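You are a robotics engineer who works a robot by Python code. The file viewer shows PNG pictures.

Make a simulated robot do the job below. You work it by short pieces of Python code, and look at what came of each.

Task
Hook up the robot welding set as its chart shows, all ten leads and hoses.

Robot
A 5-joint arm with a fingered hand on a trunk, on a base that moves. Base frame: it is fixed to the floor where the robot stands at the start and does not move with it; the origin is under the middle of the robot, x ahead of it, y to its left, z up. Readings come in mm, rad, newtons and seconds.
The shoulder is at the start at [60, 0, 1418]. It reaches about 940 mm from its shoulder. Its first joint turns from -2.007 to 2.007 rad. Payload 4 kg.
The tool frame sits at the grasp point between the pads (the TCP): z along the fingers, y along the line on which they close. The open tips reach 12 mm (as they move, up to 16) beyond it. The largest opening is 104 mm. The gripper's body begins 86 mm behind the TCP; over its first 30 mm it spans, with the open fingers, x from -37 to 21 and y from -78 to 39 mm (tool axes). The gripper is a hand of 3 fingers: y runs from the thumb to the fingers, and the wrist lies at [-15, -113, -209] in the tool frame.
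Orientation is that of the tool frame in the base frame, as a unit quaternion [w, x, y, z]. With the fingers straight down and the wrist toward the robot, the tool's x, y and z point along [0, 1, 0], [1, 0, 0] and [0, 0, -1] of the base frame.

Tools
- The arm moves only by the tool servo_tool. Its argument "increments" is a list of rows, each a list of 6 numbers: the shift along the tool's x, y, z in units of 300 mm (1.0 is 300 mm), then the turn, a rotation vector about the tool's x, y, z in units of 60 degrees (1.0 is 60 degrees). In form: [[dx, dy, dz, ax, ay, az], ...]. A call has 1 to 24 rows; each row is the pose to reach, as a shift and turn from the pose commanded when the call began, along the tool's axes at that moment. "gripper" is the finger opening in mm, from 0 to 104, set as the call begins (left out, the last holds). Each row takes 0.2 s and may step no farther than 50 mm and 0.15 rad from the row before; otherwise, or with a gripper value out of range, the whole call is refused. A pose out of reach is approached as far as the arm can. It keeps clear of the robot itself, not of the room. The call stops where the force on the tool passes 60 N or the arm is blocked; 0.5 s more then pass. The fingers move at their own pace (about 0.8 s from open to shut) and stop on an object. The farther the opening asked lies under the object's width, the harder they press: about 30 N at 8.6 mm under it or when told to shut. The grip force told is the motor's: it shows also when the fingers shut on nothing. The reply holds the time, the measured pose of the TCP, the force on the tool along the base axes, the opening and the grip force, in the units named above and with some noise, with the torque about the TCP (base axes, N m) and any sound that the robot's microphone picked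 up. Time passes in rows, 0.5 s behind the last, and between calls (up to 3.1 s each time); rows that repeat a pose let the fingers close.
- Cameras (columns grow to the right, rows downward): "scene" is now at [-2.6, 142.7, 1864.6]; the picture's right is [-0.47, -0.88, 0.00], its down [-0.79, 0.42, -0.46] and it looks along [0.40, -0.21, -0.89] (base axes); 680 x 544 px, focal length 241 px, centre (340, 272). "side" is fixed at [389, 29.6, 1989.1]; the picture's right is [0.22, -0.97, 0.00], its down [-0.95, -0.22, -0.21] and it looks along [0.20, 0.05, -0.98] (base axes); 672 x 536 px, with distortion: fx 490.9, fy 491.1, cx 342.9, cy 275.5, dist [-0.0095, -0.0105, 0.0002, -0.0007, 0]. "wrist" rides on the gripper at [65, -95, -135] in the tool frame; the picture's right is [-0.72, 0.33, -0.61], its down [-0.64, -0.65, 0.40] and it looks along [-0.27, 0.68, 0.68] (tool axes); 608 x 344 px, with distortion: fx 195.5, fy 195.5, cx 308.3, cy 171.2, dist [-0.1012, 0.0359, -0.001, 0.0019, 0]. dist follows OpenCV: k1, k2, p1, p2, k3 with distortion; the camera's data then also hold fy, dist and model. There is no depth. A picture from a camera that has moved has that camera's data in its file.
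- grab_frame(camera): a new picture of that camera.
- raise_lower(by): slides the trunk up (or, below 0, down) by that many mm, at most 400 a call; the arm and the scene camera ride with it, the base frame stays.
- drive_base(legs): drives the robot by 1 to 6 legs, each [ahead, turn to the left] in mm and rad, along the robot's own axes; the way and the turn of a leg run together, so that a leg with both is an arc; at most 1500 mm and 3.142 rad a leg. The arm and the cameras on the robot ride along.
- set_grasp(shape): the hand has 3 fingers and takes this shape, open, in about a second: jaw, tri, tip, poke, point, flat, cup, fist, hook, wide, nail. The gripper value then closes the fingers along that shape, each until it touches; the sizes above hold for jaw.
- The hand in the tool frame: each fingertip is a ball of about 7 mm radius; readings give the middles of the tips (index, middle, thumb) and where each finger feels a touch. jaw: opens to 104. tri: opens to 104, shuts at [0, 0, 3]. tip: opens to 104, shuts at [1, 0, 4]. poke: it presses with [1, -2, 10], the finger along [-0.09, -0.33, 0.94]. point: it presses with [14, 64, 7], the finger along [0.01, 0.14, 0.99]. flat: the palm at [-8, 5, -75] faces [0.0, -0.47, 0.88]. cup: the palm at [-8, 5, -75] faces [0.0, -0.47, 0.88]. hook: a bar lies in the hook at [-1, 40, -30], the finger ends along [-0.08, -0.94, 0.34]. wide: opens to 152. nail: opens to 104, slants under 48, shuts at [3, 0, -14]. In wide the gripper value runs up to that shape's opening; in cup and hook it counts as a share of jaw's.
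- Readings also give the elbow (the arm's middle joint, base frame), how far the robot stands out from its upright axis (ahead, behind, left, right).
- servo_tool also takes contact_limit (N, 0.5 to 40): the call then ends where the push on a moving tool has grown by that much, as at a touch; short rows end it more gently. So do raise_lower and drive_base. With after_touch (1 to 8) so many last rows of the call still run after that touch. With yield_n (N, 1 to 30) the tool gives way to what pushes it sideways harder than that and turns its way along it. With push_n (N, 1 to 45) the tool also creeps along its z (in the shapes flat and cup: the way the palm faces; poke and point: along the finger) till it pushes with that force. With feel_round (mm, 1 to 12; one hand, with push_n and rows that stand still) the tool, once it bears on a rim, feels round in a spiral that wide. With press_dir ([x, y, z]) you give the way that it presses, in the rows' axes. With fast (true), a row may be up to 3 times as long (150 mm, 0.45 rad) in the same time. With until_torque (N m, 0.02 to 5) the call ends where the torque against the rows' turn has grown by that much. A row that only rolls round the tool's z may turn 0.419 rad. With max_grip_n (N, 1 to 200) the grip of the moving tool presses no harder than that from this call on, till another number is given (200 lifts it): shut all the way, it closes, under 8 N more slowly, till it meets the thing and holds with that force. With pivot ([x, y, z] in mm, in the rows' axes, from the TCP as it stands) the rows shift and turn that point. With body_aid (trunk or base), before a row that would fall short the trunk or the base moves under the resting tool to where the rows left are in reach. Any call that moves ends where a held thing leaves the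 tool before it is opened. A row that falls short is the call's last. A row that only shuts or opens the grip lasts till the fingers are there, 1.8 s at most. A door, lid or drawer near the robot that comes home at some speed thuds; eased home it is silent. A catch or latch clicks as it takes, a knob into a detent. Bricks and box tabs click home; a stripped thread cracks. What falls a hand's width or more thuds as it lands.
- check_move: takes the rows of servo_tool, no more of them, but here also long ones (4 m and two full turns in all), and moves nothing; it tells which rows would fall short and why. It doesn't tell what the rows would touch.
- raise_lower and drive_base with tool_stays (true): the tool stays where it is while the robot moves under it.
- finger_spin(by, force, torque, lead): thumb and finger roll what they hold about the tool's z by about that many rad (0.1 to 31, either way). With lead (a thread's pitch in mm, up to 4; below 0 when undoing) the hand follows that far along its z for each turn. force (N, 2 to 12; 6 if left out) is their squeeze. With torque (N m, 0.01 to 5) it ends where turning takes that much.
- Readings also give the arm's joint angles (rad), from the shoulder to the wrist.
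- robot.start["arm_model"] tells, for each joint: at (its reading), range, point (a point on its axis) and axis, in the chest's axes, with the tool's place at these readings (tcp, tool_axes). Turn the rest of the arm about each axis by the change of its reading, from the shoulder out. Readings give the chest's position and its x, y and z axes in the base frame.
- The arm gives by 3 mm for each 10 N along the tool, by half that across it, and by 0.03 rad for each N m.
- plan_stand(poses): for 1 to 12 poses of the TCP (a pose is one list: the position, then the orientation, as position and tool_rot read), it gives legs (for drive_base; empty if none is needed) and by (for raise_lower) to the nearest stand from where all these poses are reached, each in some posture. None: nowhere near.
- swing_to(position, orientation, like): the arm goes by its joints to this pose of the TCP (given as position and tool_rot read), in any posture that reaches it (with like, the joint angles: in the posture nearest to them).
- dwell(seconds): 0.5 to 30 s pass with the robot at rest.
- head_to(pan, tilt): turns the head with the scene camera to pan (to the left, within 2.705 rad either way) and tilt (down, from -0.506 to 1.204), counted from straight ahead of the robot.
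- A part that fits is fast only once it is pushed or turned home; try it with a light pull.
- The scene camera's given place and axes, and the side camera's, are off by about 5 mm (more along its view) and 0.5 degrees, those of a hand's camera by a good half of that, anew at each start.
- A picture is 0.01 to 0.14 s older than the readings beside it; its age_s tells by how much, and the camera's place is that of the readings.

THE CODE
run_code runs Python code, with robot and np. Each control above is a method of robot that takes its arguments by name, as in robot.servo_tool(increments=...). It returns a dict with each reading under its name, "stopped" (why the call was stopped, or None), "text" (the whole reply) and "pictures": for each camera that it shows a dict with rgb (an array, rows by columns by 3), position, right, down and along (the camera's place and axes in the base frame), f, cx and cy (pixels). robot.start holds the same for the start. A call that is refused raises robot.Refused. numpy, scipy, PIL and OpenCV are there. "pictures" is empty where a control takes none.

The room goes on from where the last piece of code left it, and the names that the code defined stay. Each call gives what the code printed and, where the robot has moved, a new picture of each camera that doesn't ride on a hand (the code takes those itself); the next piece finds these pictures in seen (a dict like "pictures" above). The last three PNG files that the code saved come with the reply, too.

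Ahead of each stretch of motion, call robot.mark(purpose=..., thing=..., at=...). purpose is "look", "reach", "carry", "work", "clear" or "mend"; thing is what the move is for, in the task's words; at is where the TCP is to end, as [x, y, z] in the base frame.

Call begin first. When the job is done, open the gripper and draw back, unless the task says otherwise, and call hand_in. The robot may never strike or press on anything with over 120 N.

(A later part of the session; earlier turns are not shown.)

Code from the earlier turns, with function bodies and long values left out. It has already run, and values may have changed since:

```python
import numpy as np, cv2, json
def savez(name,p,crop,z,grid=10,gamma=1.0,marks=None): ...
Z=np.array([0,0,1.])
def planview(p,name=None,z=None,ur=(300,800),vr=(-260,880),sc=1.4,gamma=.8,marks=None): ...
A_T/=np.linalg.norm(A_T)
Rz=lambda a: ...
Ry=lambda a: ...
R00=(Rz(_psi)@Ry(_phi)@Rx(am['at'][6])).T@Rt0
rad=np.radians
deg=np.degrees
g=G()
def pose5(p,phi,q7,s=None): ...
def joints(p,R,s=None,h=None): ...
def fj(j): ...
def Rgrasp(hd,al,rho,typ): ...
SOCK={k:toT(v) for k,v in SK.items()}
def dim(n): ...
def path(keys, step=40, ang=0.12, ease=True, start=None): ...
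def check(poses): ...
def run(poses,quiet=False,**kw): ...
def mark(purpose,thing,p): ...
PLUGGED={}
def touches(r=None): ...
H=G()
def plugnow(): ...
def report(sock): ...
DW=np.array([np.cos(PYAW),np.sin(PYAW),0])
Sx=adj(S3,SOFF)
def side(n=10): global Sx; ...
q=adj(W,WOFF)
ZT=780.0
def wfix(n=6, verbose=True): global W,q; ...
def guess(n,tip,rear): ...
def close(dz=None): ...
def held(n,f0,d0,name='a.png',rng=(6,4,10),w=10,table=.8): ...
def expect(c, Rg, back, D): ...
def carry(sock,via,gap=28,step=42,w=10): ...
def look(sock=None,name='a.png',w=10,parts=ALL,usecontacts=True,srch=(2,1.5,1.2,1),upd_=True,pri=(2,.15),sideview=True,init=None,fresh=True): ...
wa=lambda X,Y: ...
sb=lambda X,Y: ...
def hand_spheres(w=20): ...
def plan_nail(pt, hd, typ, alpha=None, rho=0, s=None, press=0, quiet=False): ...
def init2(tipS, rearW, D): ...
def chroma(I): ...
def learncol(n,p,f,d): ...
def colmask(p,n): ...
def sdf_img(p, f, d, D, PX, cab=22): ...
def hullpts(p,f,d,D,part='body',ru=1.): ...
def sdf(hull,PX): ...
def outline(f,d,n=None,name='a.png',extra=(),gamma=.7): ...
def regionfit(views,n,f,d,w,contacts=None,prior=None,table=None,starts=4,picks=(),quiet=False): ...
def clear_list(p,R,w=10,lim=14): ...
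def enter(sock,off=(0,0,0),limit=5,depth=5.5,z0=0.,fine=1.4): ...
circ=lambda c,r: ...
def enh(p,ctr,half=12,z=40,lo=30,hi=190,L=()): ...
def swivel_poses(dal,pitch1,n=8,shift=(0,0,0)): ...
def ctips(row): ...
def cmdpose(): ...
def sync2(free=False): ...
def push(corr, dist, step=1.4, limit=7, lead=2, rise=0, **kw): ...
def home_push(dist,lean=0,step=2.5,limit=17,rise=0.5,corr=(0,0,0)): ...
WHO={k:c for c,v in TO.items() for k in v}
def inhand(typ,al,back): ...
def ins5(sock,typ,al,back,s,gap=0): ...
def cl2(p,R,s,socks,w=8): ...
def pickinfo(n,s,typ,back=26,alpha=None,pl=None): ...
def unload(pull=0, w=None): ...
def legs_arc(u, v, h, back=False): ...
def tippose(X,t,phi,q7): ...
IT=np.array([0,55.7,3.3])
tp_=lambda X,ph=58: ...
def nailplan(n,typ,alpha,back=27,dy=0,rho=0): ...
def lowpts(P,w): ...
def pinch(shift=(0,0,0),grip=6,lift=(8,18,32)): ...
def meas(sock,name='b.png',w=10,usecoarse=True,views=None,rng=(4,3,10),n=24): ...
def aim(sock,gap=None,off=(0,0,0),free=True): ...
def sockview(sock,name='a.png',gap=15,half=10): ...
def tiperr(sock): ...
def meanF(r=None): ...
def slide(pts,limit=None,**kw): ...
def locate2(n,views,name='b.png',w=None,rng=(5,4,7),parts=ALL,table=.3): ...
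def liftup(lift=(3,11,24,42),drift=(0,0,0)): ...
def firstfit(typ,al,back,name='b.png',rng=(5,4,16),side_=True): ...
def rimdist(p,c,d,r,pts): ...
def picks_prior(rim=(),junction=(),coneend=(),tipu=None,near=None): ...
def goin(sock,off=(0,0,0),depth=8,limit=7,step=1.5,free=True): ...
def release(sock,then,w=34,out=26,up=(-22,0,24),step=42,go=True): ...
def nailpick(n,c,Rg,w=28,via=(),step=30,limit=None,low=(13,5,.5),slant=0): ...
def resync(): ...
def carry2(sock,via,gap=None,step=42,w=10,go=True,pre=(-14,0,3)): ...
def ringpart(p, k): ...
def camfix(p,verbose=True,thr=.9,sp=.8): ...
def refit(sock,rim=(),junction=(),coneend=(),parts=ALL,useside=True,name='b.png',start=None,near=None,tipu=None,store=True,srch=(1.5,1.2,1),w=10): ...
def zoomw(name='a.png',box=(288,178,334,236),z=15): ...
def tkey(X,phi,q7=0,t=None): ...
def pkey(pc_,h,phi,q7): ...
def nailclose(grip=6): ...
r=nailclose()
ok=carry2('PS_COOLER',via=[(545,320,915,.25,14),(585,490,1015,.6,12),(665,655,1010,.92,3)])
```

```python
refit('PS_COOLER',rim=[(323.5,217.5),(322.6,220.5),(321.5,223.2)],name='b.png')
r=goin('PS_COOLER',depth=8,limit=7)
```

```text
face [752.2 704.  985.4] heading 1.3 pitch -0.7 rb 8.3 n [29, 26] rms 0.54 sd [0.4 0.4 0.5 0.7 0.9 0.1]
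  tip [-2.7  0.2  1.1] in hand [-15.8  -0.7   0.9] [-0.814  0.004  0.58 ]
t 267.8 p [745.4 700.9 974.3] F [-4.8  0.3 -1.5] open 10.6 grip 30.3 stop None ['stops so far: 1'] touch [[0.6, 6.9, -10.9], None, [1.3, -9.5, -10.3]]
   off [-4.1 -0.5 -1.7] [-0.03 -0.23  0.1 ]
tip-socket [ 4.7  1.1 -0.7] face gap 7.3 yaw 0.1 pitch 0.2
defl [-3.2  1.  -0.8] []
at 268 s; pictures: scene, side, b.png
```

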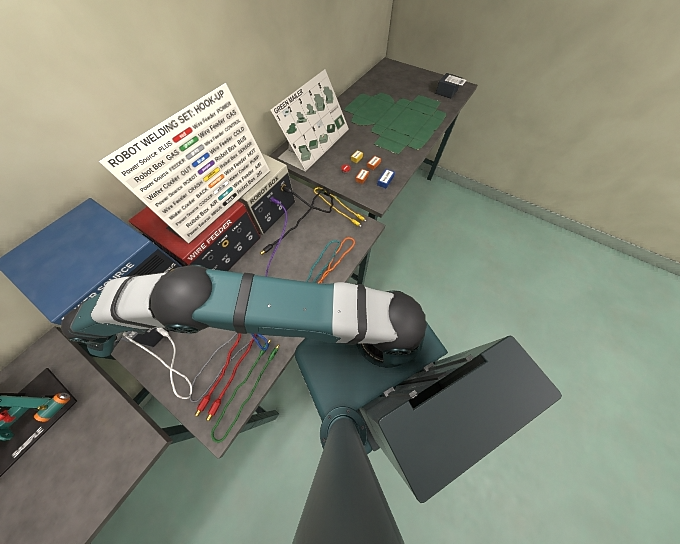

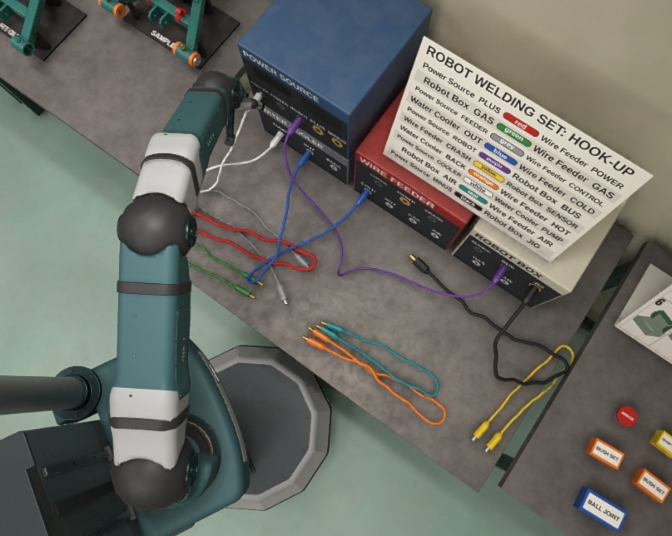

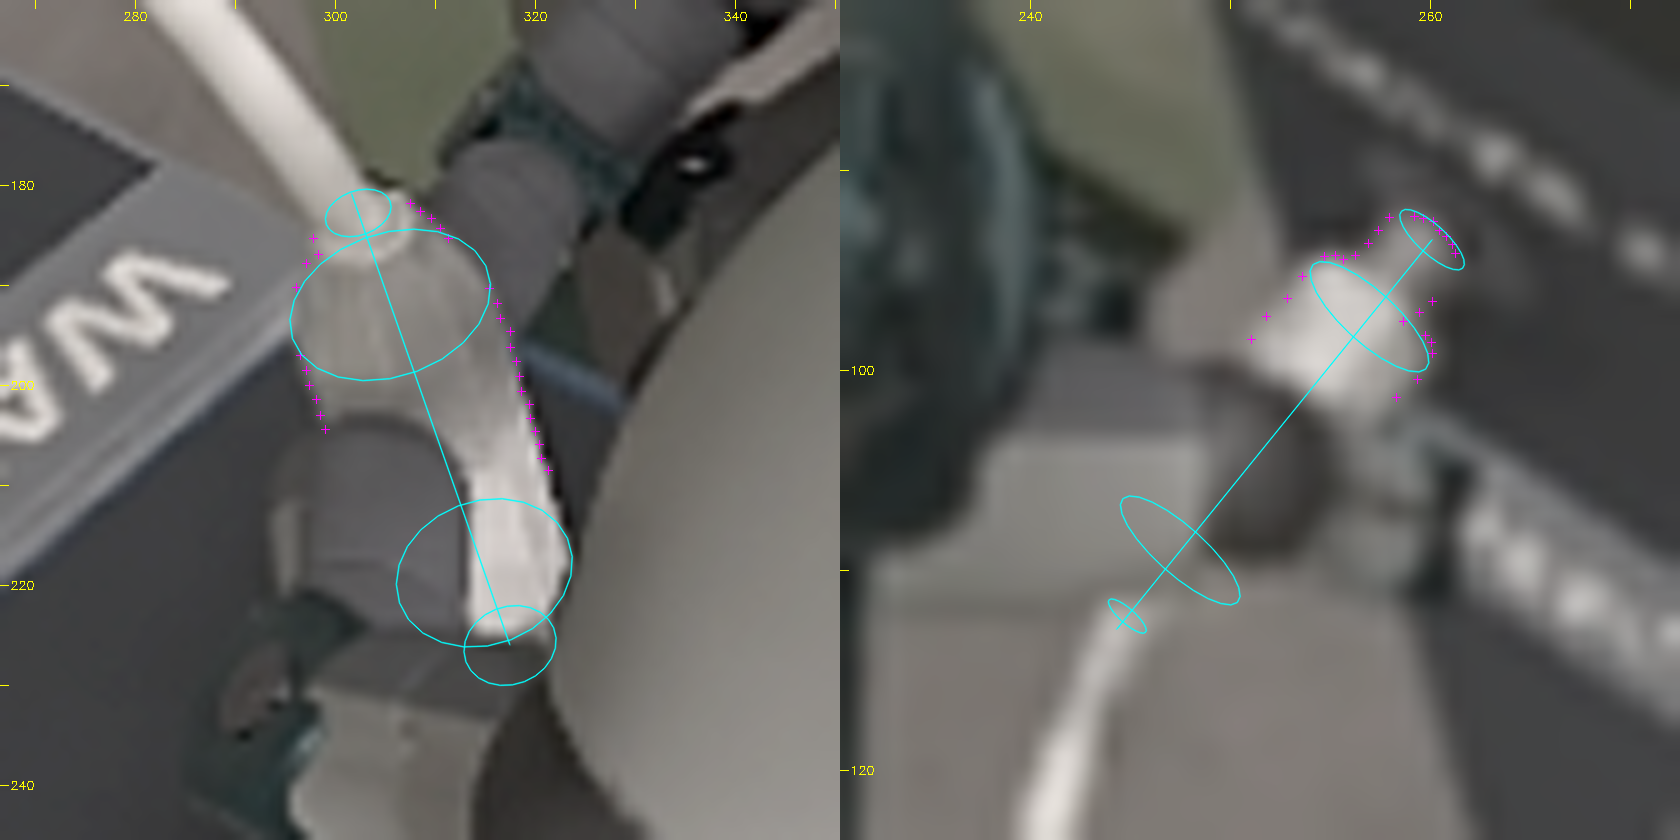

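```python
meas('PS_COOLER',usecoarse=False);zoomw();print(g.r['fingertips'])
```

```text
camfix rings 0 (0 part) labels 4 [1.83 0.05 0.61] sd [0.35 0.29 0.53] max res 1.1
face [760.4 702.6 987.4] heading -5.4 pitch 9.5 rb 8.3 n [27, 18] rms 0.52 sd [0.4 1.  1.7 2.5 3.9 0.1]
  moved in hand [-2.2 -3.8 -1.6] [-2.8 -8.7 -5.6]
  in hand [-18.   -4.5  -0.7] [-0.863 -0.149  0.482] defl [-3.3  0.9 -0.7]
tip-socket [ 5.4 -2.6  5.3] face gap 6.4 yaw -5.5 pitch 9.5
[[3.3, 10.5, -14.3], [-8.2, -2.5, -59.3], [4.7, -14.1, -15.2]]
at 268 s; pictures: b.png, a.png
```

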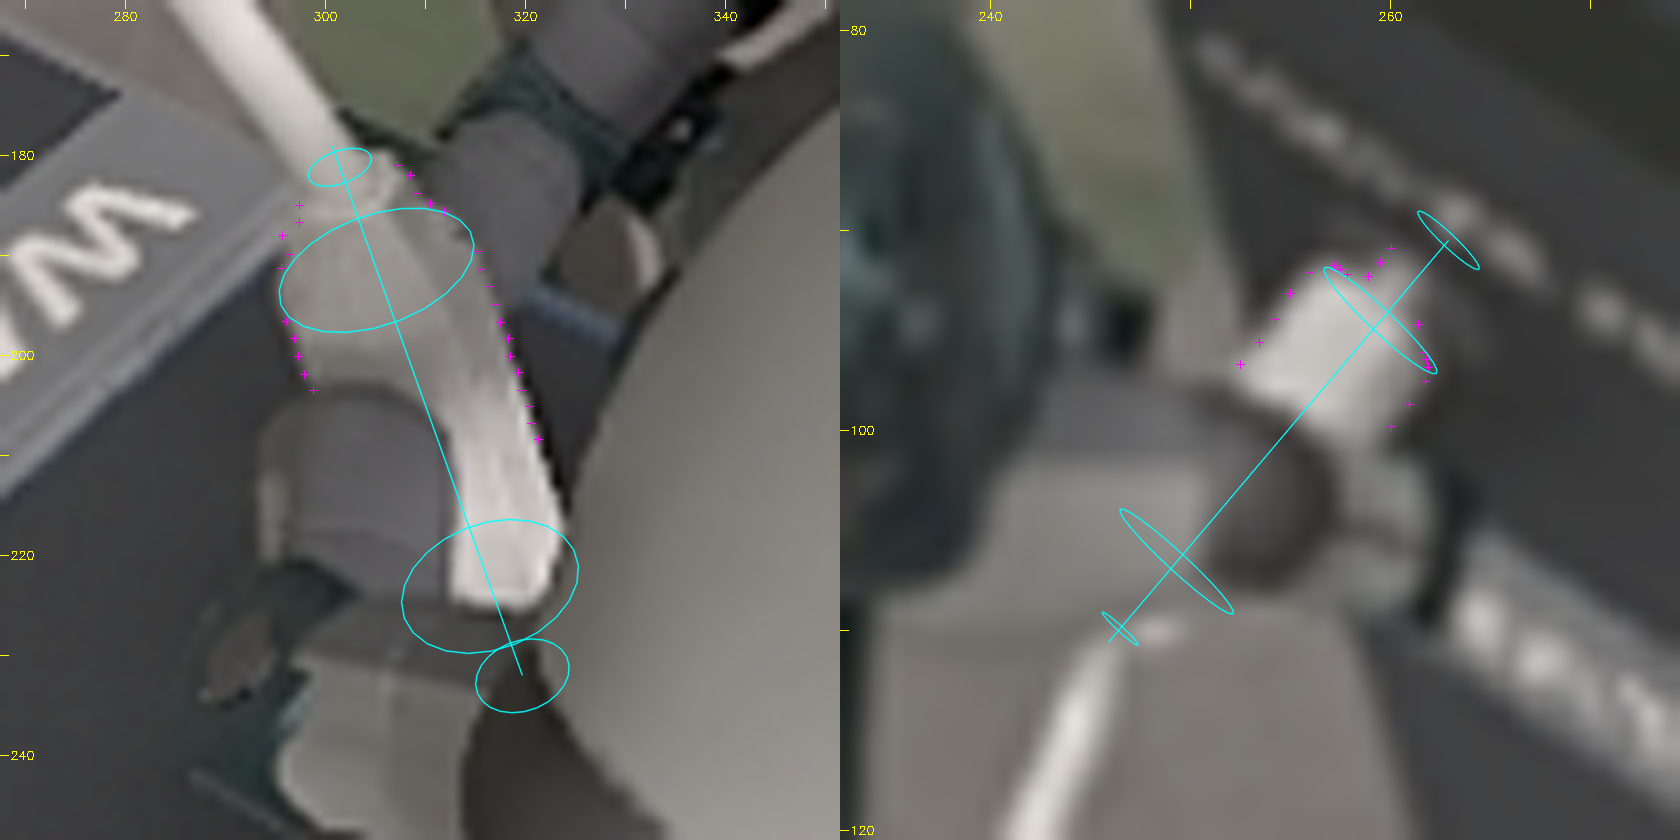

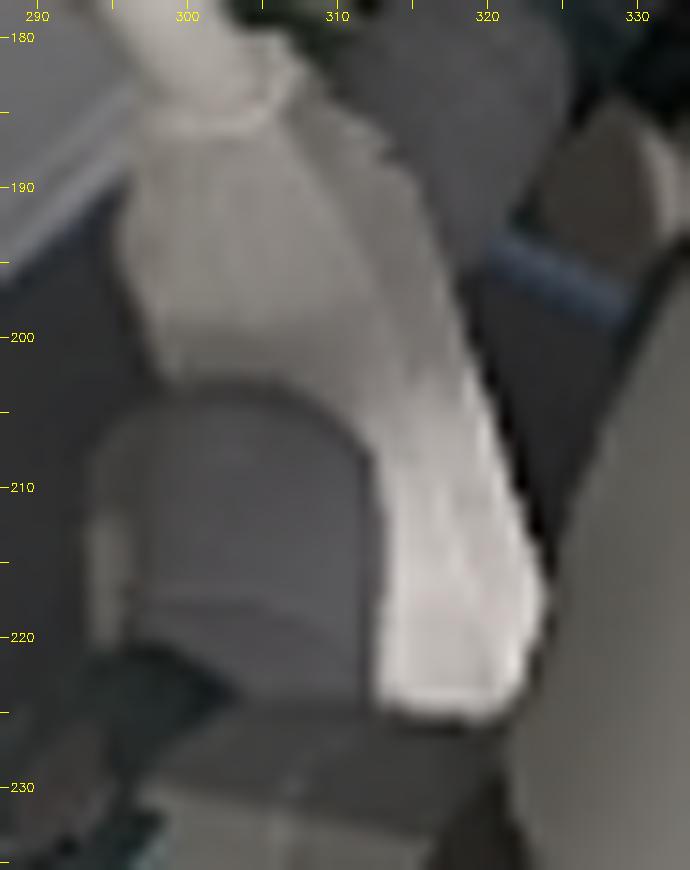

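```python
H.f=np.array([-15.6,-1.2,0.4]);H.d=np.array([-0.822,-0.01,0.569]);H.d/=np.linalg.norm(H.d)
refit('PS_COOLER',rim=[(323.8,217.7),(322.8,221.5),(321.8,223.8)],name=None,parts=('body','face'));report('PS_COOLER')
gap=(SOCK['PS_COOLER']-plugnow()[0])@DW;df=(g.p-g.cp)@DW
r=home_push(gap+7.5+df,lean=0,rise=1.0,corr=(0,0,0),limit=16,step=3);wfix(verbose=False);report('PS_COOLER')
```

```text
face [760.9 705.2 983.3] heading 1.6 pitch -1.4 rb 8.3 n [17, 14] rms 0.33 sd [0.7 0.6 0.7 1.8 2.3 0.1]
  tip [ 6.   1.5 -1.1] in hand [-16.8  -0.5   1.7] [-0.804  0.037  0.594]
tip-socket [ 6.   1.5 -1.1] face gap 5.9 yaw 1.5 pitch -1.4
t 269.1 p [753.2 699.5 975.7] F [-13.8   0.1  -0.1] open 10.6 grip 30.1 stop None ['heard: snap', 'stops so far: 1'] touch [[1.4, 7.0, -10.3], None, [1.2, -9.0, -10.5]]
   off [-6.5 -1.9 -1.3] [-0.06 -0.13  0.19]
['heard: snap'] [-0.07, -0.06, 0.1] [[3.1, 10.9, -14.7], [-8.2, -2.5, -59.3], [4.7, -14.1, -15.2]]
tip-socket [12.8  1.6 -0.7] face gap -0.8 yaw 1.6 pitch -1.5
at 269 s; pictures: scene, side
```

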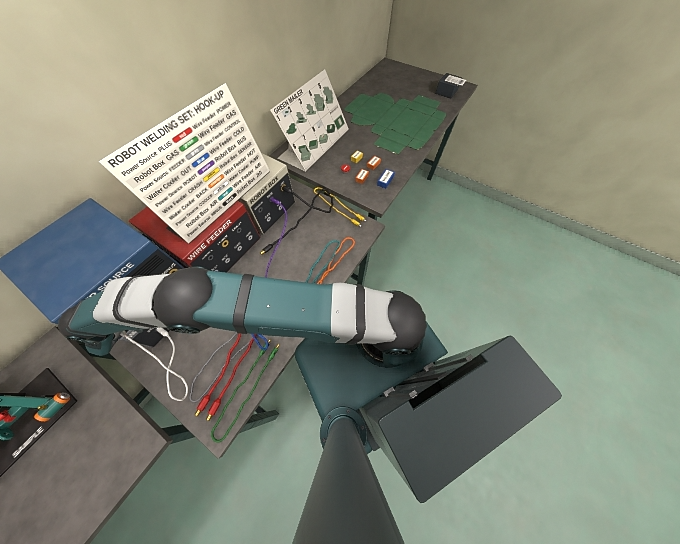

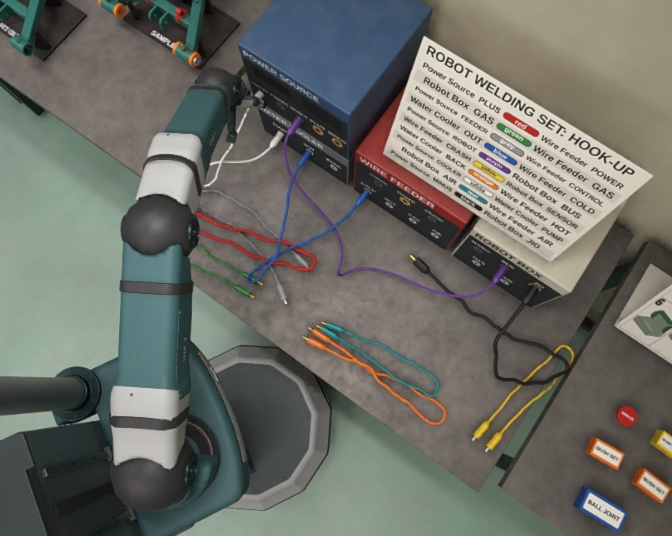

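```python
order=['PS_MINUS','RB_AIR','WF_AIR','WC_BACK','WF_HOT','RB_GAS','WF_GAS','WF_POWER','PS_PLUS','WF_CONTROL','PS_FEEDER','RB_SENSOR','WF_CRASH']
done=list(PLUGGED)+['PS_COOLER']
def scan(stands,order,al={1:30,-1:35},back=27):
    dn=list(done)
    for so in order:
        print(so)
        for s in stands:
            o=[]
            for typ in(1,-1):
                try:
                    p_,R_=ins5(so,typ,al[typ],back,s);box,out,j=cl2(p_,R_,np.array(s,float),dn)
                    k=min(out,key=lambda k:out[k][0])
                    o.append('%+d D%d psi%d roll%d p%d box%d %s %d'%(typ,j['D'],deg(j['psi']),deg(j['q7']),deg(j['phi']),box,k,out[k][0]))
                except Exception as e:o.append('%+d -'%typ)
            print('   ',s[:2],' | '.join(o))
        dn.append(so)
scan([[94,328,1240],[120,160,1240],[120,520,1240]],order)
```

```text
PS_MINUS
    [94, 328] +1 D551 psi12 roll123 p65 box19 PS_ROBOT 70 | -1 D575 psi16 roll-94 p61 box17 PS_ROBOT 34
    [120, 160] +1 D578 psi27 roll139 p63 box19 PS_ROBOT 74 | -1 D606 psi30 roll-78 p58 box17 PS_ROBOT 38
    [120, 520] +1 D513 psi-4 roll103 p66 box19 PS_ROBOT 66 | -1 D525 psi0 roll-112 p62 box17 PS_ROBOT 26
RB_AIR
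    [94, 328] +1 D649 psi-29 roll76 p62 box13 RB_BUS -1 | -1 D642 psi-24 roll-140 p59 box16 RB_BUS -1
    [120, 160] +1 D572 psi-17 roll90 p65 box13 RB_BUS 2 | -1 D574 psi-11 roll-126 p62 box16 RB_BUS -5
    [120, 520] +1 D722 psi-42 roll61 p57 box12 RB_BUS -3 | -1 D706 psi-38 roll-157 p54 box15 RB_BUS 5
WF_AIR
    [94, 328] +1 D588 psi-13 roll94 p65 box13 RB_BUS 101 | -1 D593 psi-8 roll-122 p62 box16 WF_COLD 118
    [120, 160] +1 D551 psi1 roll110 p66 box13 RB_BUS 98 | -1 D564 psi6 roll-105 p62 box16 WF_COLD 123
    [120, 520] +1 D624 psi-29 roll76 p62 box13 RB_BUS 105 | -1 D616 psi-24 roll-141 p59 box16 WF_COLD 112
WC_BACK
    [94, 328] +1 D589 psi14 roll124 p65 box13 PS_MINUS 10 | -1 D608 psi17 roll-92 p61 box17 PS_MINUS 8
    [120, 160] +1 D618 psi28 roll140 p62 box13 PS_MINUS 24 | -1 D641 psi30 roll-77 p57 box17 PS_MINUS 2
    [120, 520] +1 D548 psi-3 roll105 p66 box13 PS_MINUS 3 | -1 D559 psi1 roll-111 p62 box17 WC_OUT 7
WF_HOT
    [94, 328] +1 D574 psi-1 roll107 p66 box13 WF_COLD 33 | -1 D586 psi3 roll-109 p62 box17 WF_COLD 1
    [120, 160] +1 D567 psi14 roll124 p65 box13 WF_COLD 37 | -1 D586 psi18 roll-92 p61 box17 WF_COLD 3
    [120, 520] +1 D578 psi-19 roll87 p64 box14 WF_COLD 29 | -1 D578 psi-13 roll-128 p61 box17 WF_COLD -5
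RB_GAS
    [94, 328] +1 D620 psi-23 roll83 p64 box13 RB_BUS 10 | -1 D617 psi-18 roll-133 p61 box17 RB_BUS 37
    [120, 160] +1 D557 psi-9 roll98 p66 box13 RB_BUS 9 | -1 D564 psi-4 roll-118 p62 box17 RB_BUS 30
    [120, 520] +1 D679 psi-37 roll66 p59 box13 RB_BUS 11 | -1 D666 psi-33 roll-151 p56 box17 WF_AIR 33
WF_GAS
    [94, 328] +1 D579 psi-7 roll100 p66 box13 WF_AIR -4 | -1 D587 psi-2 roll-116 p62 box17 WF_HOT 3
    [120, 160] +1 D555 psi7 roll117 p66 box13 WF_AIR -5 | -1 D572 psi12 roll-99 p62 box17 WF_HOT 7
    [120, 520] +1 D599 psi-25 roll81 p63 box13 WF_AIR 0 | -1 D595 psi-19 roll-135 p60 box17 WF_HOT -6
WF_POWER
    [94, 328] +1 D551 psi-4 roll103 p66 box19 WF_GAS 53 | -1 D562 psi0 roll-112 p62 box17 WF_HOT 51
    [120, 160] +1 D535 psi11 roll121 p65 box19 WF_GAS 51 | -1 D555 psi15 roll-95 p61 box17 WF_HOT 54
    [120, 520] +1 D564 psi-22 roll84 p64 box19 WF_GAS 57 | -1 D562 psi-16 roll-131 p61 box17 WF_HOT 46
PS_PLUS
    [94, 328] +1 D563 psi17 roll128 p65 box19 PS_MINUS -13 | -1 D589 psi20 roll-89 p60 box17 PS_ROBOT -10
    [120, 160] +1 D600 psi31 roll143 p62 box17 PS_MINUS -12 | -1 D629 psi33 roll-74 p56 box17 PS_ROBOT -9
    [120, 520] +1 D511 psi0 roll109 p66 box19 PS_MINUS -16 | -1 D527 psi5 roll-107 p62 box17 PS_ROBOT -8
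WF_CONTROL
    [94, 328] +1 D550 psi2 roll111 p66 box19 WF_POWER 1 | -1 D566 psi6 roll-105 p62 box17 WF_POWER 38
    [120, 160] +1 D551 psi18 roll128 p65 box19 WF_POWER -2 | -1 D574 psi21 roll-88 p60 box17 WF_POWER 34
    [120, 520] +1 D543 psi-15 roll91 p65 box19 WF_POWER 3 | -1 D546 psi-10 roll-124 p62 box17 PS_MINUS 40
PS_FEEDER
    [94, 328] +1 D597 psi25 roll137 p63 box19 PS_ROBOT -11 | -1 D625 psi28 roll-80 p58 box17 PS_COOLER -7
    [120, 160] +1 D652 psi38 roll151 p59 box15 PS_ROBOT -7 | -1 D681 psi39 roll-67 p53 box17 PS_COOLER -3
    [120, 520] +1 D520 psi10 roll120 p66 box19 PS_ROBOT -13 | -1 D542 psi14 roll-96 p61 box17 PS_COOLER -5
RB_SENSOR
    [94, 328] +1 D590 psi-22 roll84 p64 box19 RB_BUS 3 | -1 D588 psi-16 roll-131 p61 box17 RB_BUS 43
    [120, 160] +1 D529 psi-7 roll100 p66 box19 RB_BUS -1 | -1 D538 psi-2 roll-115 p62 box17 RB_BUS 39
    [120, 520] +1 D647 psi-36 roll68 p60 box19 RB_BUS 6 | -1 D633 psi-31 roll-149 p57 box17 RB_BUS 48
WF_CRASH
    [94, 328] +1 D560 psi-11 roll96 p65 box19 WF_POWER 37 | -1 D566 psi-6 roll-120 p62 box17 WF_POWER 0
    [120, 160] +1 D526 psi4 roll113 p66 box19 WF_POWER 40 | -1 D543 psi8 roll-103 p62 box17 WF_POWER 8
    [120, 520] +1 D591 psi-28 roll78 p63 box19 WF_POWER 32 | -1 D584 psi-22 roll-138 p60 box17 WF_POWER -8
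at 269 s; pictures: none, as the robot has not moved
```

```python
def scanpsi(so,nb,cases,psis=(-55,-40,-25,-10,5,20,35,50),w=None):
    print(so,'with',nb,' psi',psis)
    w=2*dim(WHO[so])['r']-5 if w is None else w
    for typ,al,back in cases:
        o=[]
        for ps in psis:
            s=np.r_[SOCK[so][:2]-660*np.array([np.cos(rad(ps)),np.sin(rad(ps))]),1240]
            try:
                p_,R_=ins5(so,typ,al,back,s);box,out,j=cl2(p_,R_,s,nb,w)
                k=min(out,key=lambda k:out[k][0]);o.append('%3d%s/%2d%s'%(out[k][0],k.split('_')[1][0],box,'!' if abs(deg(j['q7']))>170 else ' '))
            except Exception as e:o.append('   -    ')
        print('  %+d a%d b%d'%(typ,al,back),' '.join(o))
cs=[(1,30,27),(1,38,31),(-1,35,25),(-1,48,29)]
scanpsi('PS_PLUS',['PS_ROBOT'],cs);scanpsi('PS_PLUS',['PS_ROBOT','PS_MINUS'],cs);scanpsi('PS_MINUS',['PS_PLUS','PS_ROBOT'],cs)
scanpsi('PS_FEEDER',['PS_ROBOT','PS_COOLER'],cs)
scanpsi('RB_AIR',['RB_BUS','RB_JIG'],cs);scanpsi('WC_BACK',['WC_OUT','PS_MINUS','PS_ROBOT','WF_COLD'],cs)
scanpsi('WF_GAS',['WF_HOT','WF_AIR'],cs);scanpsi('WF_HOT',['WF_COLD'],cs)
scanpsi('WF_CRASH',['WF_POWER','WF_AIR','WF_GAS'],cs);scanpsi('RB_SENSOR',['RB_BUS','RB_GAS'],cs)
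```

```text
PS_PLUS with ['PS_ROBOT']  psi (-55, -40, -25, -10, 5, 20, 35, 50)
  +1 a30 b27  -3R/13    4R/19   11R/19   16R/19   20R/19   24R/19   28R/15   33R/19 
  +1 a38 b31    -       1R/23    9R/23   16R/23   22R/23   26R/23   31R/23   37R/23!
  -1 a35 b25  -3R/15!  -8R/15  -14R/15  -11R/15   -7R/15  -12R/15   -9R/15    2R/15 
  -1 a48 b29    -       6R/21!  -2R/21   -7R/21   -8R/21   -2R/21   -4R/21   13R/21 
PS_PLUS with ['PS_ROBOT', 'PS_MINUS']  psi (-55, -40, -25, -10, 5, 20, 35, 50)
  +1 a30 b27  -3R/13   -5M/19  -15M/19  -15M/19  -16M/19  -12M/19  -10M/15   -5M/19 
  +1 a38 b31    -      -2M/23  -11M/23  -10M/23   -6M/23   -3M/23    3M/23   10M/23!
  -1 a35 b25  -3R/15!  -8R/15  -14R/15  -11R/15   -7R/15  -12R/15   -9R/15   -2M/15 
  -1 a48 b29    -       6R/21!  -2R/21   -7R/21   -8R/21   -2R/21   -4R/21   -8M/21 
PS_MINUS with ['PS_PLUS', 'PS_ROBOT']  psi (-55, -40, -25, -10, 5, 20, 35, 50)
  +1 a30 b27  -3P/13    4P/19   11P/19   16P/19   20P/19   24P/19   29P/19   33P/19 
  +1 a38 b31    -       1P/23    9P/23   16P/23   22P/23   27P/23   32P/23   37P/23!
  -1 a35 b25  -7P/15! -11P/15  -20P/15  -12P/15   -9P/15  -13P/15  -10P/15    2P/15 
  -1 a48 b29    -       6P/21!  -4P/21   -8P/21   -8P/21   -4P/21   -3P/21   13P/21 
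PS_FEEDER with ['PS_ROBOT', 'PS_COOLER']  psi (-55, -40, -25, -10, 5, 20, 35, 50)
  +1 a30 b27   3C/19   -1R/19  -10R/19  -12R/19  -14R/19  -11R/19   -8R/15   -3R/13 
  +1 a38 b31    -       4R/23   -7R/23   -6R/23   -4R/23    0R/23    5R/23   12R/23!
  -1 a35 b25  -5C/15!  -8C/15  -17C/15   -9C/15   -5C/15   -8C/15   -5C/15    5R/15 
  -1 a48 b29    -       8C/21!   0C/21   -5C/21   -3C/21    0C/21    1C/21   -4R/21 
RB_AIR with ['RB_BUS', 'RB_JIG']  psi (-55, -40, -25, -10, 5, 20, 35, 50)
  +1 a30 b27   4B/12   -4B/12   -1B/13    4B/13    5J/13    4J/12    1J/12    2J/10 
  +1 a38 b31    -      10B/22    7B/22   10B/22   16B/22   15J/22   11J/14   17J/ 1!
  -1 a35 b25  17B/ 2!   4B/14   -3B/14   -7B/14   -6B/14   -4B/14   -3B/14  -10J/14 
  -1 a48 b29    -      19B/ 3!  17B/12   13B/20   13B/20   18B/20   16J/20   18B/20 
WC_BACK with ['WC_OUT', 'PS_MINUS', 'PS_ROBOT', 'WF_COLD']  psi (-55, -40, -25, -10, 5, 20, 35, 50)
  +1 a30 b27   5R/13   13R/13   18M/13    5M/13    4M/13   14M/13   24C/13   20C/13 
  +1 a38 b31    -      -1R/23   24M/23    7M/23    9M/23   27M/23   33C/19   32C/ 6!
  -1 a35 b25  -7O/ 7!  -6O/15   -6O/15    2O/15   10O/15    3M/15    1M/15   21M/15 
  -1 a48 b29    -      14O/ 8!  10O/17    9O/21   12O/21   17O/21   18O/21   36C/21 
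WF_GAS with ['WF_HOT', 'WF_AIR']  psi (-55, -40, -25, -10, 5, 20, 35, 50)
  +1 a30 b27  17H/13    7A/13    0A/13   -3A/13   -6A/13   -8A/12   -8A/12   -3A/10 
  +1 a38 b31    -      11A/23    2A/23    1A/23    2A/23    3A/23    6A/14   13A/ 1!
  -1 a35 b25  -8H/ 2!  -9H/14   -9H/15    0H/15    6H/15    7H/15    9H/15   17A/15 
  -1 a48 b29    -      12H/ 3!   7H/12    5H/20    8H/20   12H/20   13H/20    5A/20 
WF_HOT with ['WF_COLD']  psi (-55, -40, -25, -10, 5, 20, 35, 50)
  +1 a30 b27  13C/13   21C/13   26C/13   30C/14   34C/13   38C/13   43C/12   48C/10 
  +1 a38 b31    -      18C/23   25C/23   30C/23   35C/23   41C/23   47C/14   51C/ 1!
  -1 a35 b25  -7C/ 2! -11C/14  -10C/15   -3C/15    1C/15    2C/15    4C/15   16C/15 
  -1 a48 b29    -      10C/ 3!   5C/12    1C/20    4C/20    8C/20    9C/20   29C/20 
WF_CRASH with ['WF_POWER', 'WF_AIR', 'WF_GAS']  psi (-55, -40, -25, -10, 5, 20, 35, 50)
  +1 a30 b27  17P/19   26P/19   31P/19   35P/19   39P/19   44P/19   43A/19   31A/19 
  +1 a38 b31    -      24P/23   30P/23   36P/23   41P/23   45A/23   35A/23   21A/23!
  -1 a35 b25 -10P/15!  -9P/15   -9P/15   -1P/15    7P/15    8P/15   10P/15   20P/15 
  -1 a48 b29    -      11P/20!   6P/20    5P/20    9P/20   13P/20   14P/20   35P/20 
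RB_SENSOR with ['RB_BUS', 'RB_GAS']  psi (-55, -40, -25, -10, 5, 20, 35, 50)
  +1 a30 b27  27B/19    9B/19    4B/19    0B/19   -1B/19   -5B/19   -7B/19   -3B/19 
  +1 a38 b31    -      14B/23    6B/23    4B/23    4B/23    5B/23    7B/23   13B/23!
  -1 a35 b25  40G/15!  51B/15   45B/15   40B/15   35B/15   31B/15   25B/15   20B/15 
  -1 a48 b29    -      41G/20!  50B/20   43B/20   36B/20   30B/20   23B/20    8B/20 
at 269 s; pictures: none, as the robot has not moved
```

```python
print([(j.get('name'),np.round(j['range'],2).tolist()) for j in robot.start['arm_model']['joints']] if 'joints' in robot.start['arm_model'] else robot.start['arm_model'])
side(24);planview(Sx,'a.png',z=ZT+4,ur=(350,600),vr=(-90,350),sc=3.6)
def tipJ(X,phi,q7,s,t=IT):
    p_=np.array(X,float)
    for i in range(5):R_=pose5(p_,rad(phi),rad(q7),s);p_=X-R_@t
    return p_,R_,fj(joints(p_,R_,s))
for zs in (1240,1290):
    s=np.array([94,328,zs],float)
    for X in ((421,150,788.3),(535,160,788.3),(396,316,788.5),(451,298,788.5)):
        for ph,q7 in((55,50),(70,50)):
            p_,R_,t=tipJ(np.array(X),ph,q7,s);print(zs,X,t,'thumb',(p_+R_@[0,-58,2]).round())
    print(pickinfo('orange1',s,1,29,32,(451,284,28)),'|',pickinfo('orange1',s,1,29,32,(420,290,45)))
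```

```text
{'at': [-0.63844, 1.68494, 0.0, 2.32809, 0.0, -2.0101, 0.05533], 'range': [[-1.95477, 1.95477], [-0.31416, 2.70526], [0.0, 0.0], [0.03491, 2.56563], [0.0, 0.0], [-2.00713, 2.00713], [-3.00197, 3.00197]], 'point': [[60.0, -0.2, -99.9], [60.0, -0.2, 0.1], [141.2, 60.1, -11.5], [327.3, 198.2, -75.7], [276.9, 160.8, -177.4], [128.7, 50.8, -332.6], [179.7, 88.7, -361.9]], 'axis': [[0.0, 0.0002, -1.0], [-0.596, 0.803, 0.0001], [0.0, 0.0, 0.0], [-0.596, 0.803, 0.0001], [0.0, 0.0, 0.0], [-0.596, 0.803, 0.0001], [0.7291, 0.5413, -0.4188]], 'slides': [False, False, False, False, False, False, False], 'tcp': [278.6, 183.3, -462.4], 'tool_axes': [[-0.5765, 0.8155, 0.0503], [0.7333, 0.4893, 0.4721], [0.3604, 0.309, -0.8801]]}
1240 (421, 150, 788.3) D313 r203 radial-29 j1 -1 j2 1.18 j4 2.43 j6 -1.08 roll50 pitch55 thumb [379. 253. 812.]
1240 (421, 150, 788.3) D333 r264 radial-29 j1 -1 j2 1.00 j4 2.36 j6 -0.57 roll50 pitch70 thumb [386. 248. 834.]
1240 (535, 160, 788.3) D386 r303 radial-21 j1 7 j2 1.11 j4 2.19 j6 -0.77 roll50 pitch55 thumb [479. 256. 812.]
1240 (535, 160, 788.3) D416 r364 radial-21 j1 7 j2 1.01 j4 2.08 j6 -0.30 roll50 pitch70 thumb [487. 253. 834.]
1240 (396, 316, 788.5) D273 r133 radial-3 j1 26 j2 1.30 j4 2.55 j6 -1.33 roll50 pitch55 thumb [313. 390. 812.]
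1240 (396, 316, 788.5) D280 r194 radial-3 j1 26 j2 1.06 j4 2.53 j6 -0.80 roll50 pitch70 thumb [322. 389. 834.]
1240 (451, 298, 788.5) D304 r189 radial-5 j1 23 j2 1.20 j4 2.46 j6 -1.12 roll50 pitch55 thumb [371. 375. 812.]
1240 (451, 298, 788.5) D321 r250 radial-5 j1 23 j2 1.01 j4 2.40 j6 -0.62 roll50 pitch70 thumb [380. 374. 834.]
a32 t12 D343 r174 psi-15 j6 -1.4 roll46 cl306 | a32 t-7 D331 r149 psi-17 j6 -1.5 roll46 cl330
1290 (421, 150, 788.3) D353 r203 radial-29 j1 -1 j2 1.34 j4 2.30 j6 -1.11 roll50 pitch55 thumb [379. 253. 812.]
1290 (421, 150, 788.3) D365 r264 radial-29 j1 -1 j2 1.17 j4 2.26 j6 -0.63 roll50 pitch70 thumb [386. 248. 834.]
1290 (535, 160, 788.3) D418 r303 radial-21 j1 7 j2 1.27 j4 2.07 j6 -0.81 roll50 pitch55 thumb [479. 256. 812.]
1290 (535, 160, 788.3) D443 r364 radial-21 j1 7 j2 1.16 j4 1.98 j6 -0.35 roll50 pitch70 thumb [487. 253. 834.]
1290 (396, 316, 788.5) D318 r133 radial-3 j1 26 j2 1.46 j4 2.41 j6 -1.34 roll50 pitch55 thumb [313. 390. 812.]
1290 (396, 316, 788.5) D318 r194 radial-3 j1 26 j2 1.24 j4 2.41 j6 -0.86 roll50 pitch70 thumb [322. 389. 834.]
1290 (451, 298, 788.5) D345 r189 radial-5 j1 23 j2 1.36 j4 2.32 j6 -1.15 roll50 pitch55 thumb [371. 375. 812.]
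1290 (451, 298, 788.5) D355 r250 radial-5 j1 23 j2 1.18 j4 2.29 j6 -0.68 roll50 pitch70 thumb [380. 374. 834.]
a32 t12 D387 r174 psi-15 j6 -1.4 roll46 cl306 | a32 t-7 D376 r149 psi-17 j6 -1.5 roll46 cl330
at 269 s; pictures: a.png
```

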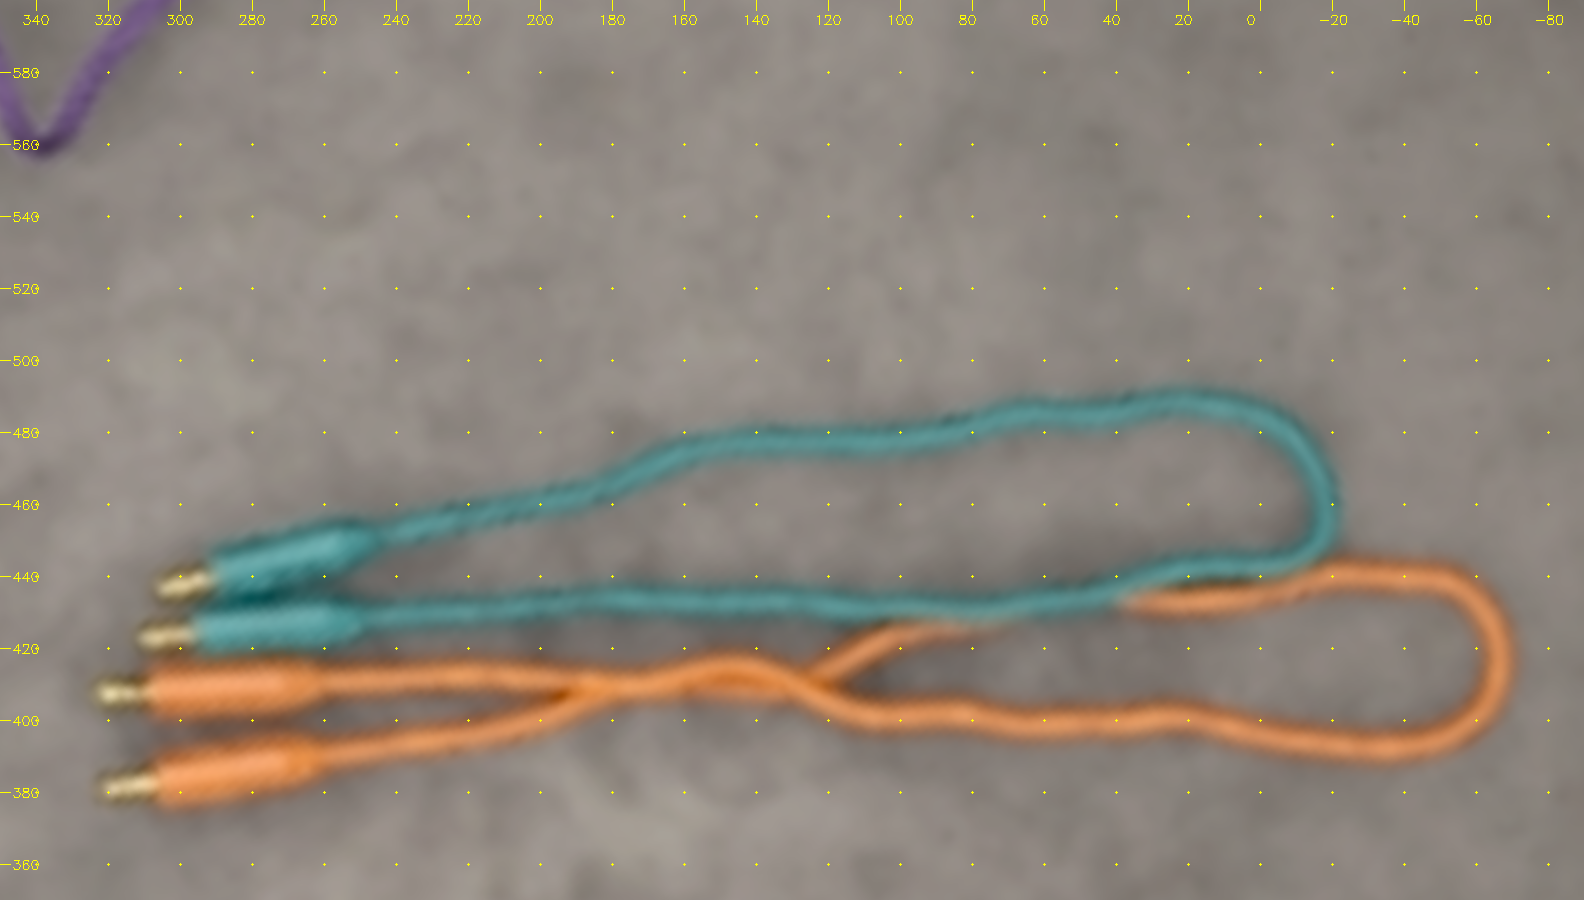

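```python
TT=np.array([0.5,-58,2.1])
S1=tkey((422,177,788.3),31,58,TT)
hv=S1+np.r_[0,0,34,0,0]
p_,R_=S1[:3],pose5(S1[:3],S1[3],S1[4]);print(fj(joints(p_,R_)),'index',(p_+R_@IT).round(),R_.round(2))
mid=np.r_[600,520,990,rad(62),rad(-45)]
ok=release('PS_COOLER',then=[np.r_[650,640,1015,rad(64),rad(-70)],mid],w=30,go=False)
P=path([np.r_[560,340,900,rad(55),rad(10)],np.r_[485,180,845,rad(38),rad(50)],hv],step=44,ang=.13,start=mid)
print(len(P),[round(joints(*x)['D']) for x in P],lowpts(P,100),check(P)[:200])
S2=tkey((395.5,316,788.5),31,58,TT);S3=tkey((451,298,788.5),31,58,TT);S1e=tkey((540,170,788.3),31,58,TT)
for k in(S1,S1e,S2,S3,S2+[0,0,25,0,0]):
    x=(k[:3],pose5(k[:3],k[3],k[4]));print(fj(joints(*x)),check([x])[:100].replace('\n',' '),'index',(x[0]+x[1]@IT).round(),'z',x[1][:,2].round(2))
```

```text
D376 r195 radial-37 j1 -9 j2 1.45 j4 2.22 j6 -1.56 roll58 pitch31 index [442.  65. 793.] [[ 0.67  0.17  0.72]
 [ 0.16 -0.98  0.09]
 [ 0.73  0.05 -0.68]]
13 {} every row is in reach

NOT RUN
24 [460, 454, 447, 440, 432, 423, 415, 406, 398, 390, 382, 375, 368, 361, 354, 348, 343, 340, 338, 338, 340, 342, 345, 347] [195, 188, 181, 174, 167, 160, 153, 147, 140, 134, 127, 121, 115, 110, 104, 98, 91, 85, 78, 71, 64, 56, 50, 47] would fall short: row 22 (row 22: the arm can't take that pose from this posture; short by 33.0 mm and 6.144 rad; another posture of the arm reaches the last pose; with body_aid the robot looks for a 
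D376 r195 radial-37 j1 -9 j2 1.45 j4 2.22 j6 -1.56 roll58 pitch31 would fall short: row 1 (row 1: the arm can't take that pose from this posture; short by 562.0 mm an index [442.  65. 793.] z [ 0.72  0.09 -0.68]
D446 r309 radial-29 j1 -0 j2 1.36 j4 1.97 j6 -1.22 roll58 pitch31 would fall short: row 1 (row 1: the arm can't take that pose from this posture; short by 534.0 mm an index [576.  62. 793.] z [ 0.7   0.19 -0.68]
D348 r134 radial-17 j1 11 j2 1.55 j4 2.31 j6 -1.75 roll58 pitch31 would fall short: row 1 (row 1: the arm can't take that pose from this posture; short by 505.0 mm an index [453. 218. 793.] z [ 0.65  0.33 -0.68]
D374 r192 radial-17 j1 11 j2 1.45 j4 2.23 j6 -1.57 roll58 pitch31 would fall short: row 1 (row 1: the arm can't take that pose from this posture; short by 500.0 mm an index [508. 200. 793.] z [ 0.65  0.33 -0.68]
D325 r134 radial-17 j1 11 j2 1.48 j4 2.39 j6 -1.76 roll58 pitch31 would fall short: row 1 (row 1: the arm can't take that pose from this posture; short by 498.0 mm an index [453. 218. 818.] z [ 0.65  0.33 -0.68]
at 269 s; pictures: scene, side
```

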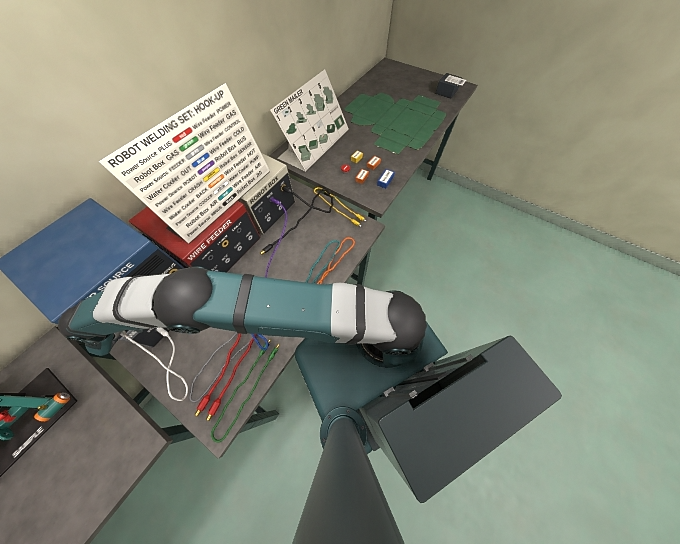

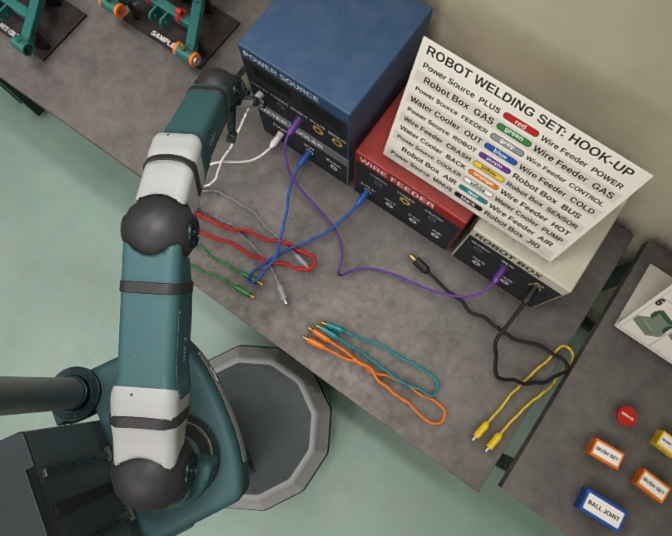

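```python
def ar2pr(al,rho,typ):
    # hand tilt alpha / roll rho  ->  pitch, wrist roll
    R=Rgrasp(0,rad(al),rad(rho),typ);a=R@A_T;psi=np.arctan2(a[1],a[0]);phi=np.arcsin(-a[2]);M=(Rz(psi)@Ry(phi)).T@R@R00.T
    return deg(phi),deg(np.arctan2(M[2,1]-M[1,2],M[1,1]+M[2,2])),deg(-psi)
for al,rho in((32,0),(30,8),(20,8),(30,-8),(10,8)):print(al,rho,np.round(ar2pr(al,rho,1),1))
mid=np.r_[590,470,965,rad(60),rad(-30)]
ok=release('PS_COOLER',then=[np.r_[650,640,1012,rad(64),rad(-68)],mid],w=30)
if ok:
    ph,q7,_=ar2pr(26,8,1)
    S1=tkey((422,177,788.3),ph,q7,TT);S2=tkey((395.5,316,788.5),ph,q7,TT);S3=tkey((451,298,788.5),ph,q7,TT);S1e=tkey((540,170,788.3),ph,q7,TT)
    for k in(S1,S1+[0,0,30,0,0],S1e,S2,S3,S2+[0,0,22,0,0]):
        x=(k[:3],pose5(k[:3],k[3],k[4]));print(fj(joints(*x)),check(path([k]))[:160].replace('\n',' '),'index',(x[0]+x[1]@IT).round(),'z',x[1][:,2].round(2))
```

```text
32 0 [42.6 46.1 54.9]
30 8 [37.  38.3 60. ]
20 8 [41.3 26.8 68.7]
30 -8 [50.2 50.7 51.4]
10 8 [44.  13.8 78.9]
16 {} every row is in reach

t 269.8 p [752.9 699.3 976.3] F [-0.8  1.6 -1. ] open 10.4 grip 27.0 stop None ['stops so far: 1'] touch [[1.3, 7.3, -9.4], None, [2.1, -8.6, -12.1]]
  unloaded F [-0.8  1.6 -1. ]
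t 273.8 p [589.  468.1 966.2] F [-0.1  0.4 -1. ] open 30.8 grip 0.1 stop None ['stops so far: 1'] touch [None, None, None]
   off [-1.  -1.9  1.2] [ 0.02 -0.24 -0.11]
D365 r236 radial-34 j1 -6 j2 1.27 j4 2.26 j6 -1.28 roll34 pitch39 every row is in reach fingertips at the last pose, as now bent (base frame): [[459.0, -74.0, 814.0], [431.0, -48.0, 835.0], [453.0, -30.0, 809.0]] index [477.  79. 803.] z [ 0.44  0.1  -0.89]
D343 r236 radial-34 j1 -6 j2 1.18 j4 2.33 j6 -1.26 roll34 pitch39 every row is in reach fingertips at the last pose, as now bent (base frame): [[459.0, -74.0, 844.0], [431.0, -48.0, 865.0], [453.0, -30.0, 839.0]] index [477.  79. 833.] z [ 0.44  0.1  -0.89]
D447 r349 radial-27 j1 2 j2 1.23 j4 1.97 j6 -0.95 roll34 pitch39 every row is in reach fingertips at the last pose, as now bent (base frame): [[576.0, -124.0, 814.0], [545.0, -102.0, 835.0], [564.0, -81.0, 809.0]] index [607.  80. 803.] z [ 0.43  0.16 -0.89]
D329 r176 radial-14 j1 15 j2 1.35 j4 2.37 j6 -1.48 roll34 pitch39 every row is in reach fingertips at the last pose, as now bent (base frame): [[514.0, 71.0, 814.0], [479.0, 86.0, 835.0], [493.0, 110.0, 809.0]] index [482. 243. 803.] z [ 0.38  0.25 -0.89]
D363 r233 radial-14 j1 14 j2 1.28 j4 2.26 j6 -1.29 roll34 pitch39 every row is in reach fingertips at the last pose, as now bent (base frame): [[558.0, 33.0, 814.0], [523.0, 48.0, 835.0], [537.0, 72.0, 809.0]] index [536. 224. 803.] z [ 0.38  0.25 -0.89]
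D311 r176 radial-14 j1 15 j2 1.28 j4 2.43 j6 -1.47 roll34 pitch39 every row is in reach fingertips at the last pose, as now bent (base frame): [[514.0, 71.0, 836.0], [479.0, 86.0, 857.0], [493.0, 110.0, 831.0]] index [482. 243. 825.] z [ 0.38  0.25 -0.89]
at 274 s; pictures: scene, side
```

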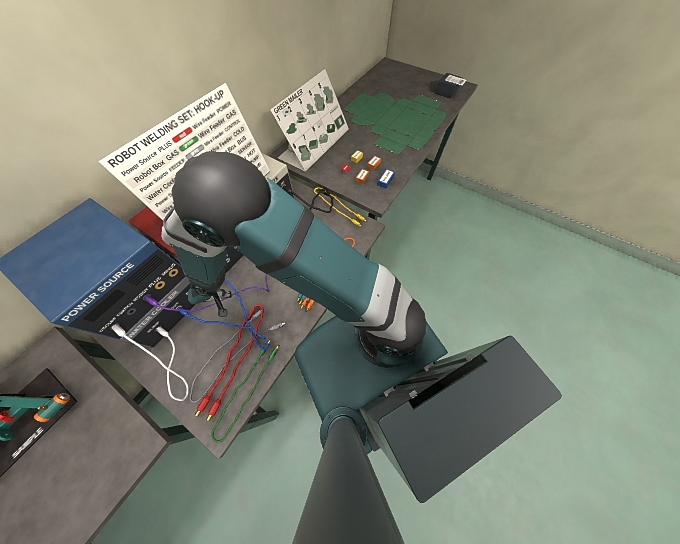

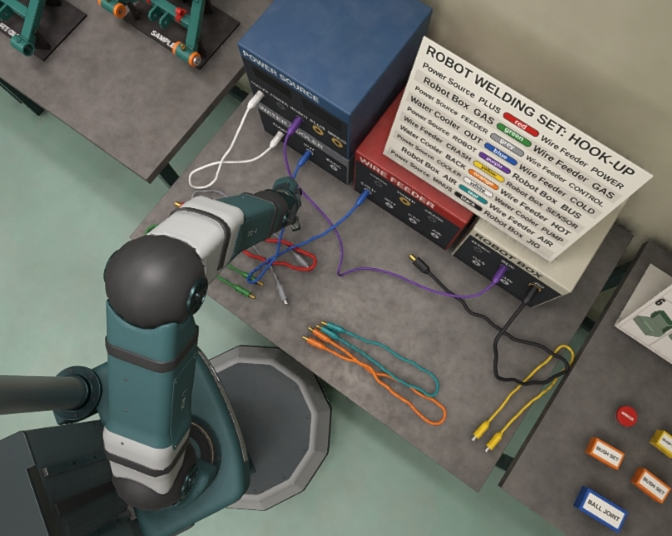

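```python
sync2(True)
ph,q7,_=ar2pr(20,9,1)
S1=tkey((422,177,788.3),ph,q7,TT);hv=S1+[0,0,17,0,0]
P=path([np.r_[540,300,890,rad(54),rad(5)],hv+[12,20,22,rad(3),rad(-3)],hv],step=44,ang=.13)
print(len(P),[round(joints(*x)['D']) for x in P],lowpts(P,100),check(P)[:25])
if check(P).startswith('every'):
    mark('reach','teal hose',P[-1][0]);run(P,gripper=100);print(g.r['fingertips'])
    wfix();resync();side(10);print('thumb',(g.p+g.R@TT).round(1))
    savez('b.png',q,(0,0,608,344),2.5,gamma=.8);planview(q,'a.png',z=ZT+4,ur=(370,510),vr=(90,330),sc=6)
```

```text
16 [428, 420, 411, 401, 392, 383, 374, 366, 359, 351, 344, 339, 337, 340, 348, 353] [177, 169, 161, 153, 144, 136, 128, 119, 111, 103, 94, 85, 74, 60, 43, 33] every row is in reach
fin
t 277.5 p [453.4 131.8 814.4] F [ 0.2 -0.3  0.3] open 96.4 grip 0.1 stop None ['stops so far: 1'] touch [None, None, None]
   off [-1.3  1.5 -1.7] [-0.06 -0.16 -0.15]
[[-0.3, 55.8, 3.0], [-8.6, -4.0, -47.3], [0.1, -58.1, 2.1]]
camfix rings 2 (0 part) labels 0 [2.15 0.17 0.34] sd [0.63 0.48 0.5 ] max res 0.9
thumb [419.7 176.8 803.9]
at 277 s; pictures: scene, side, b.png, a.png
```

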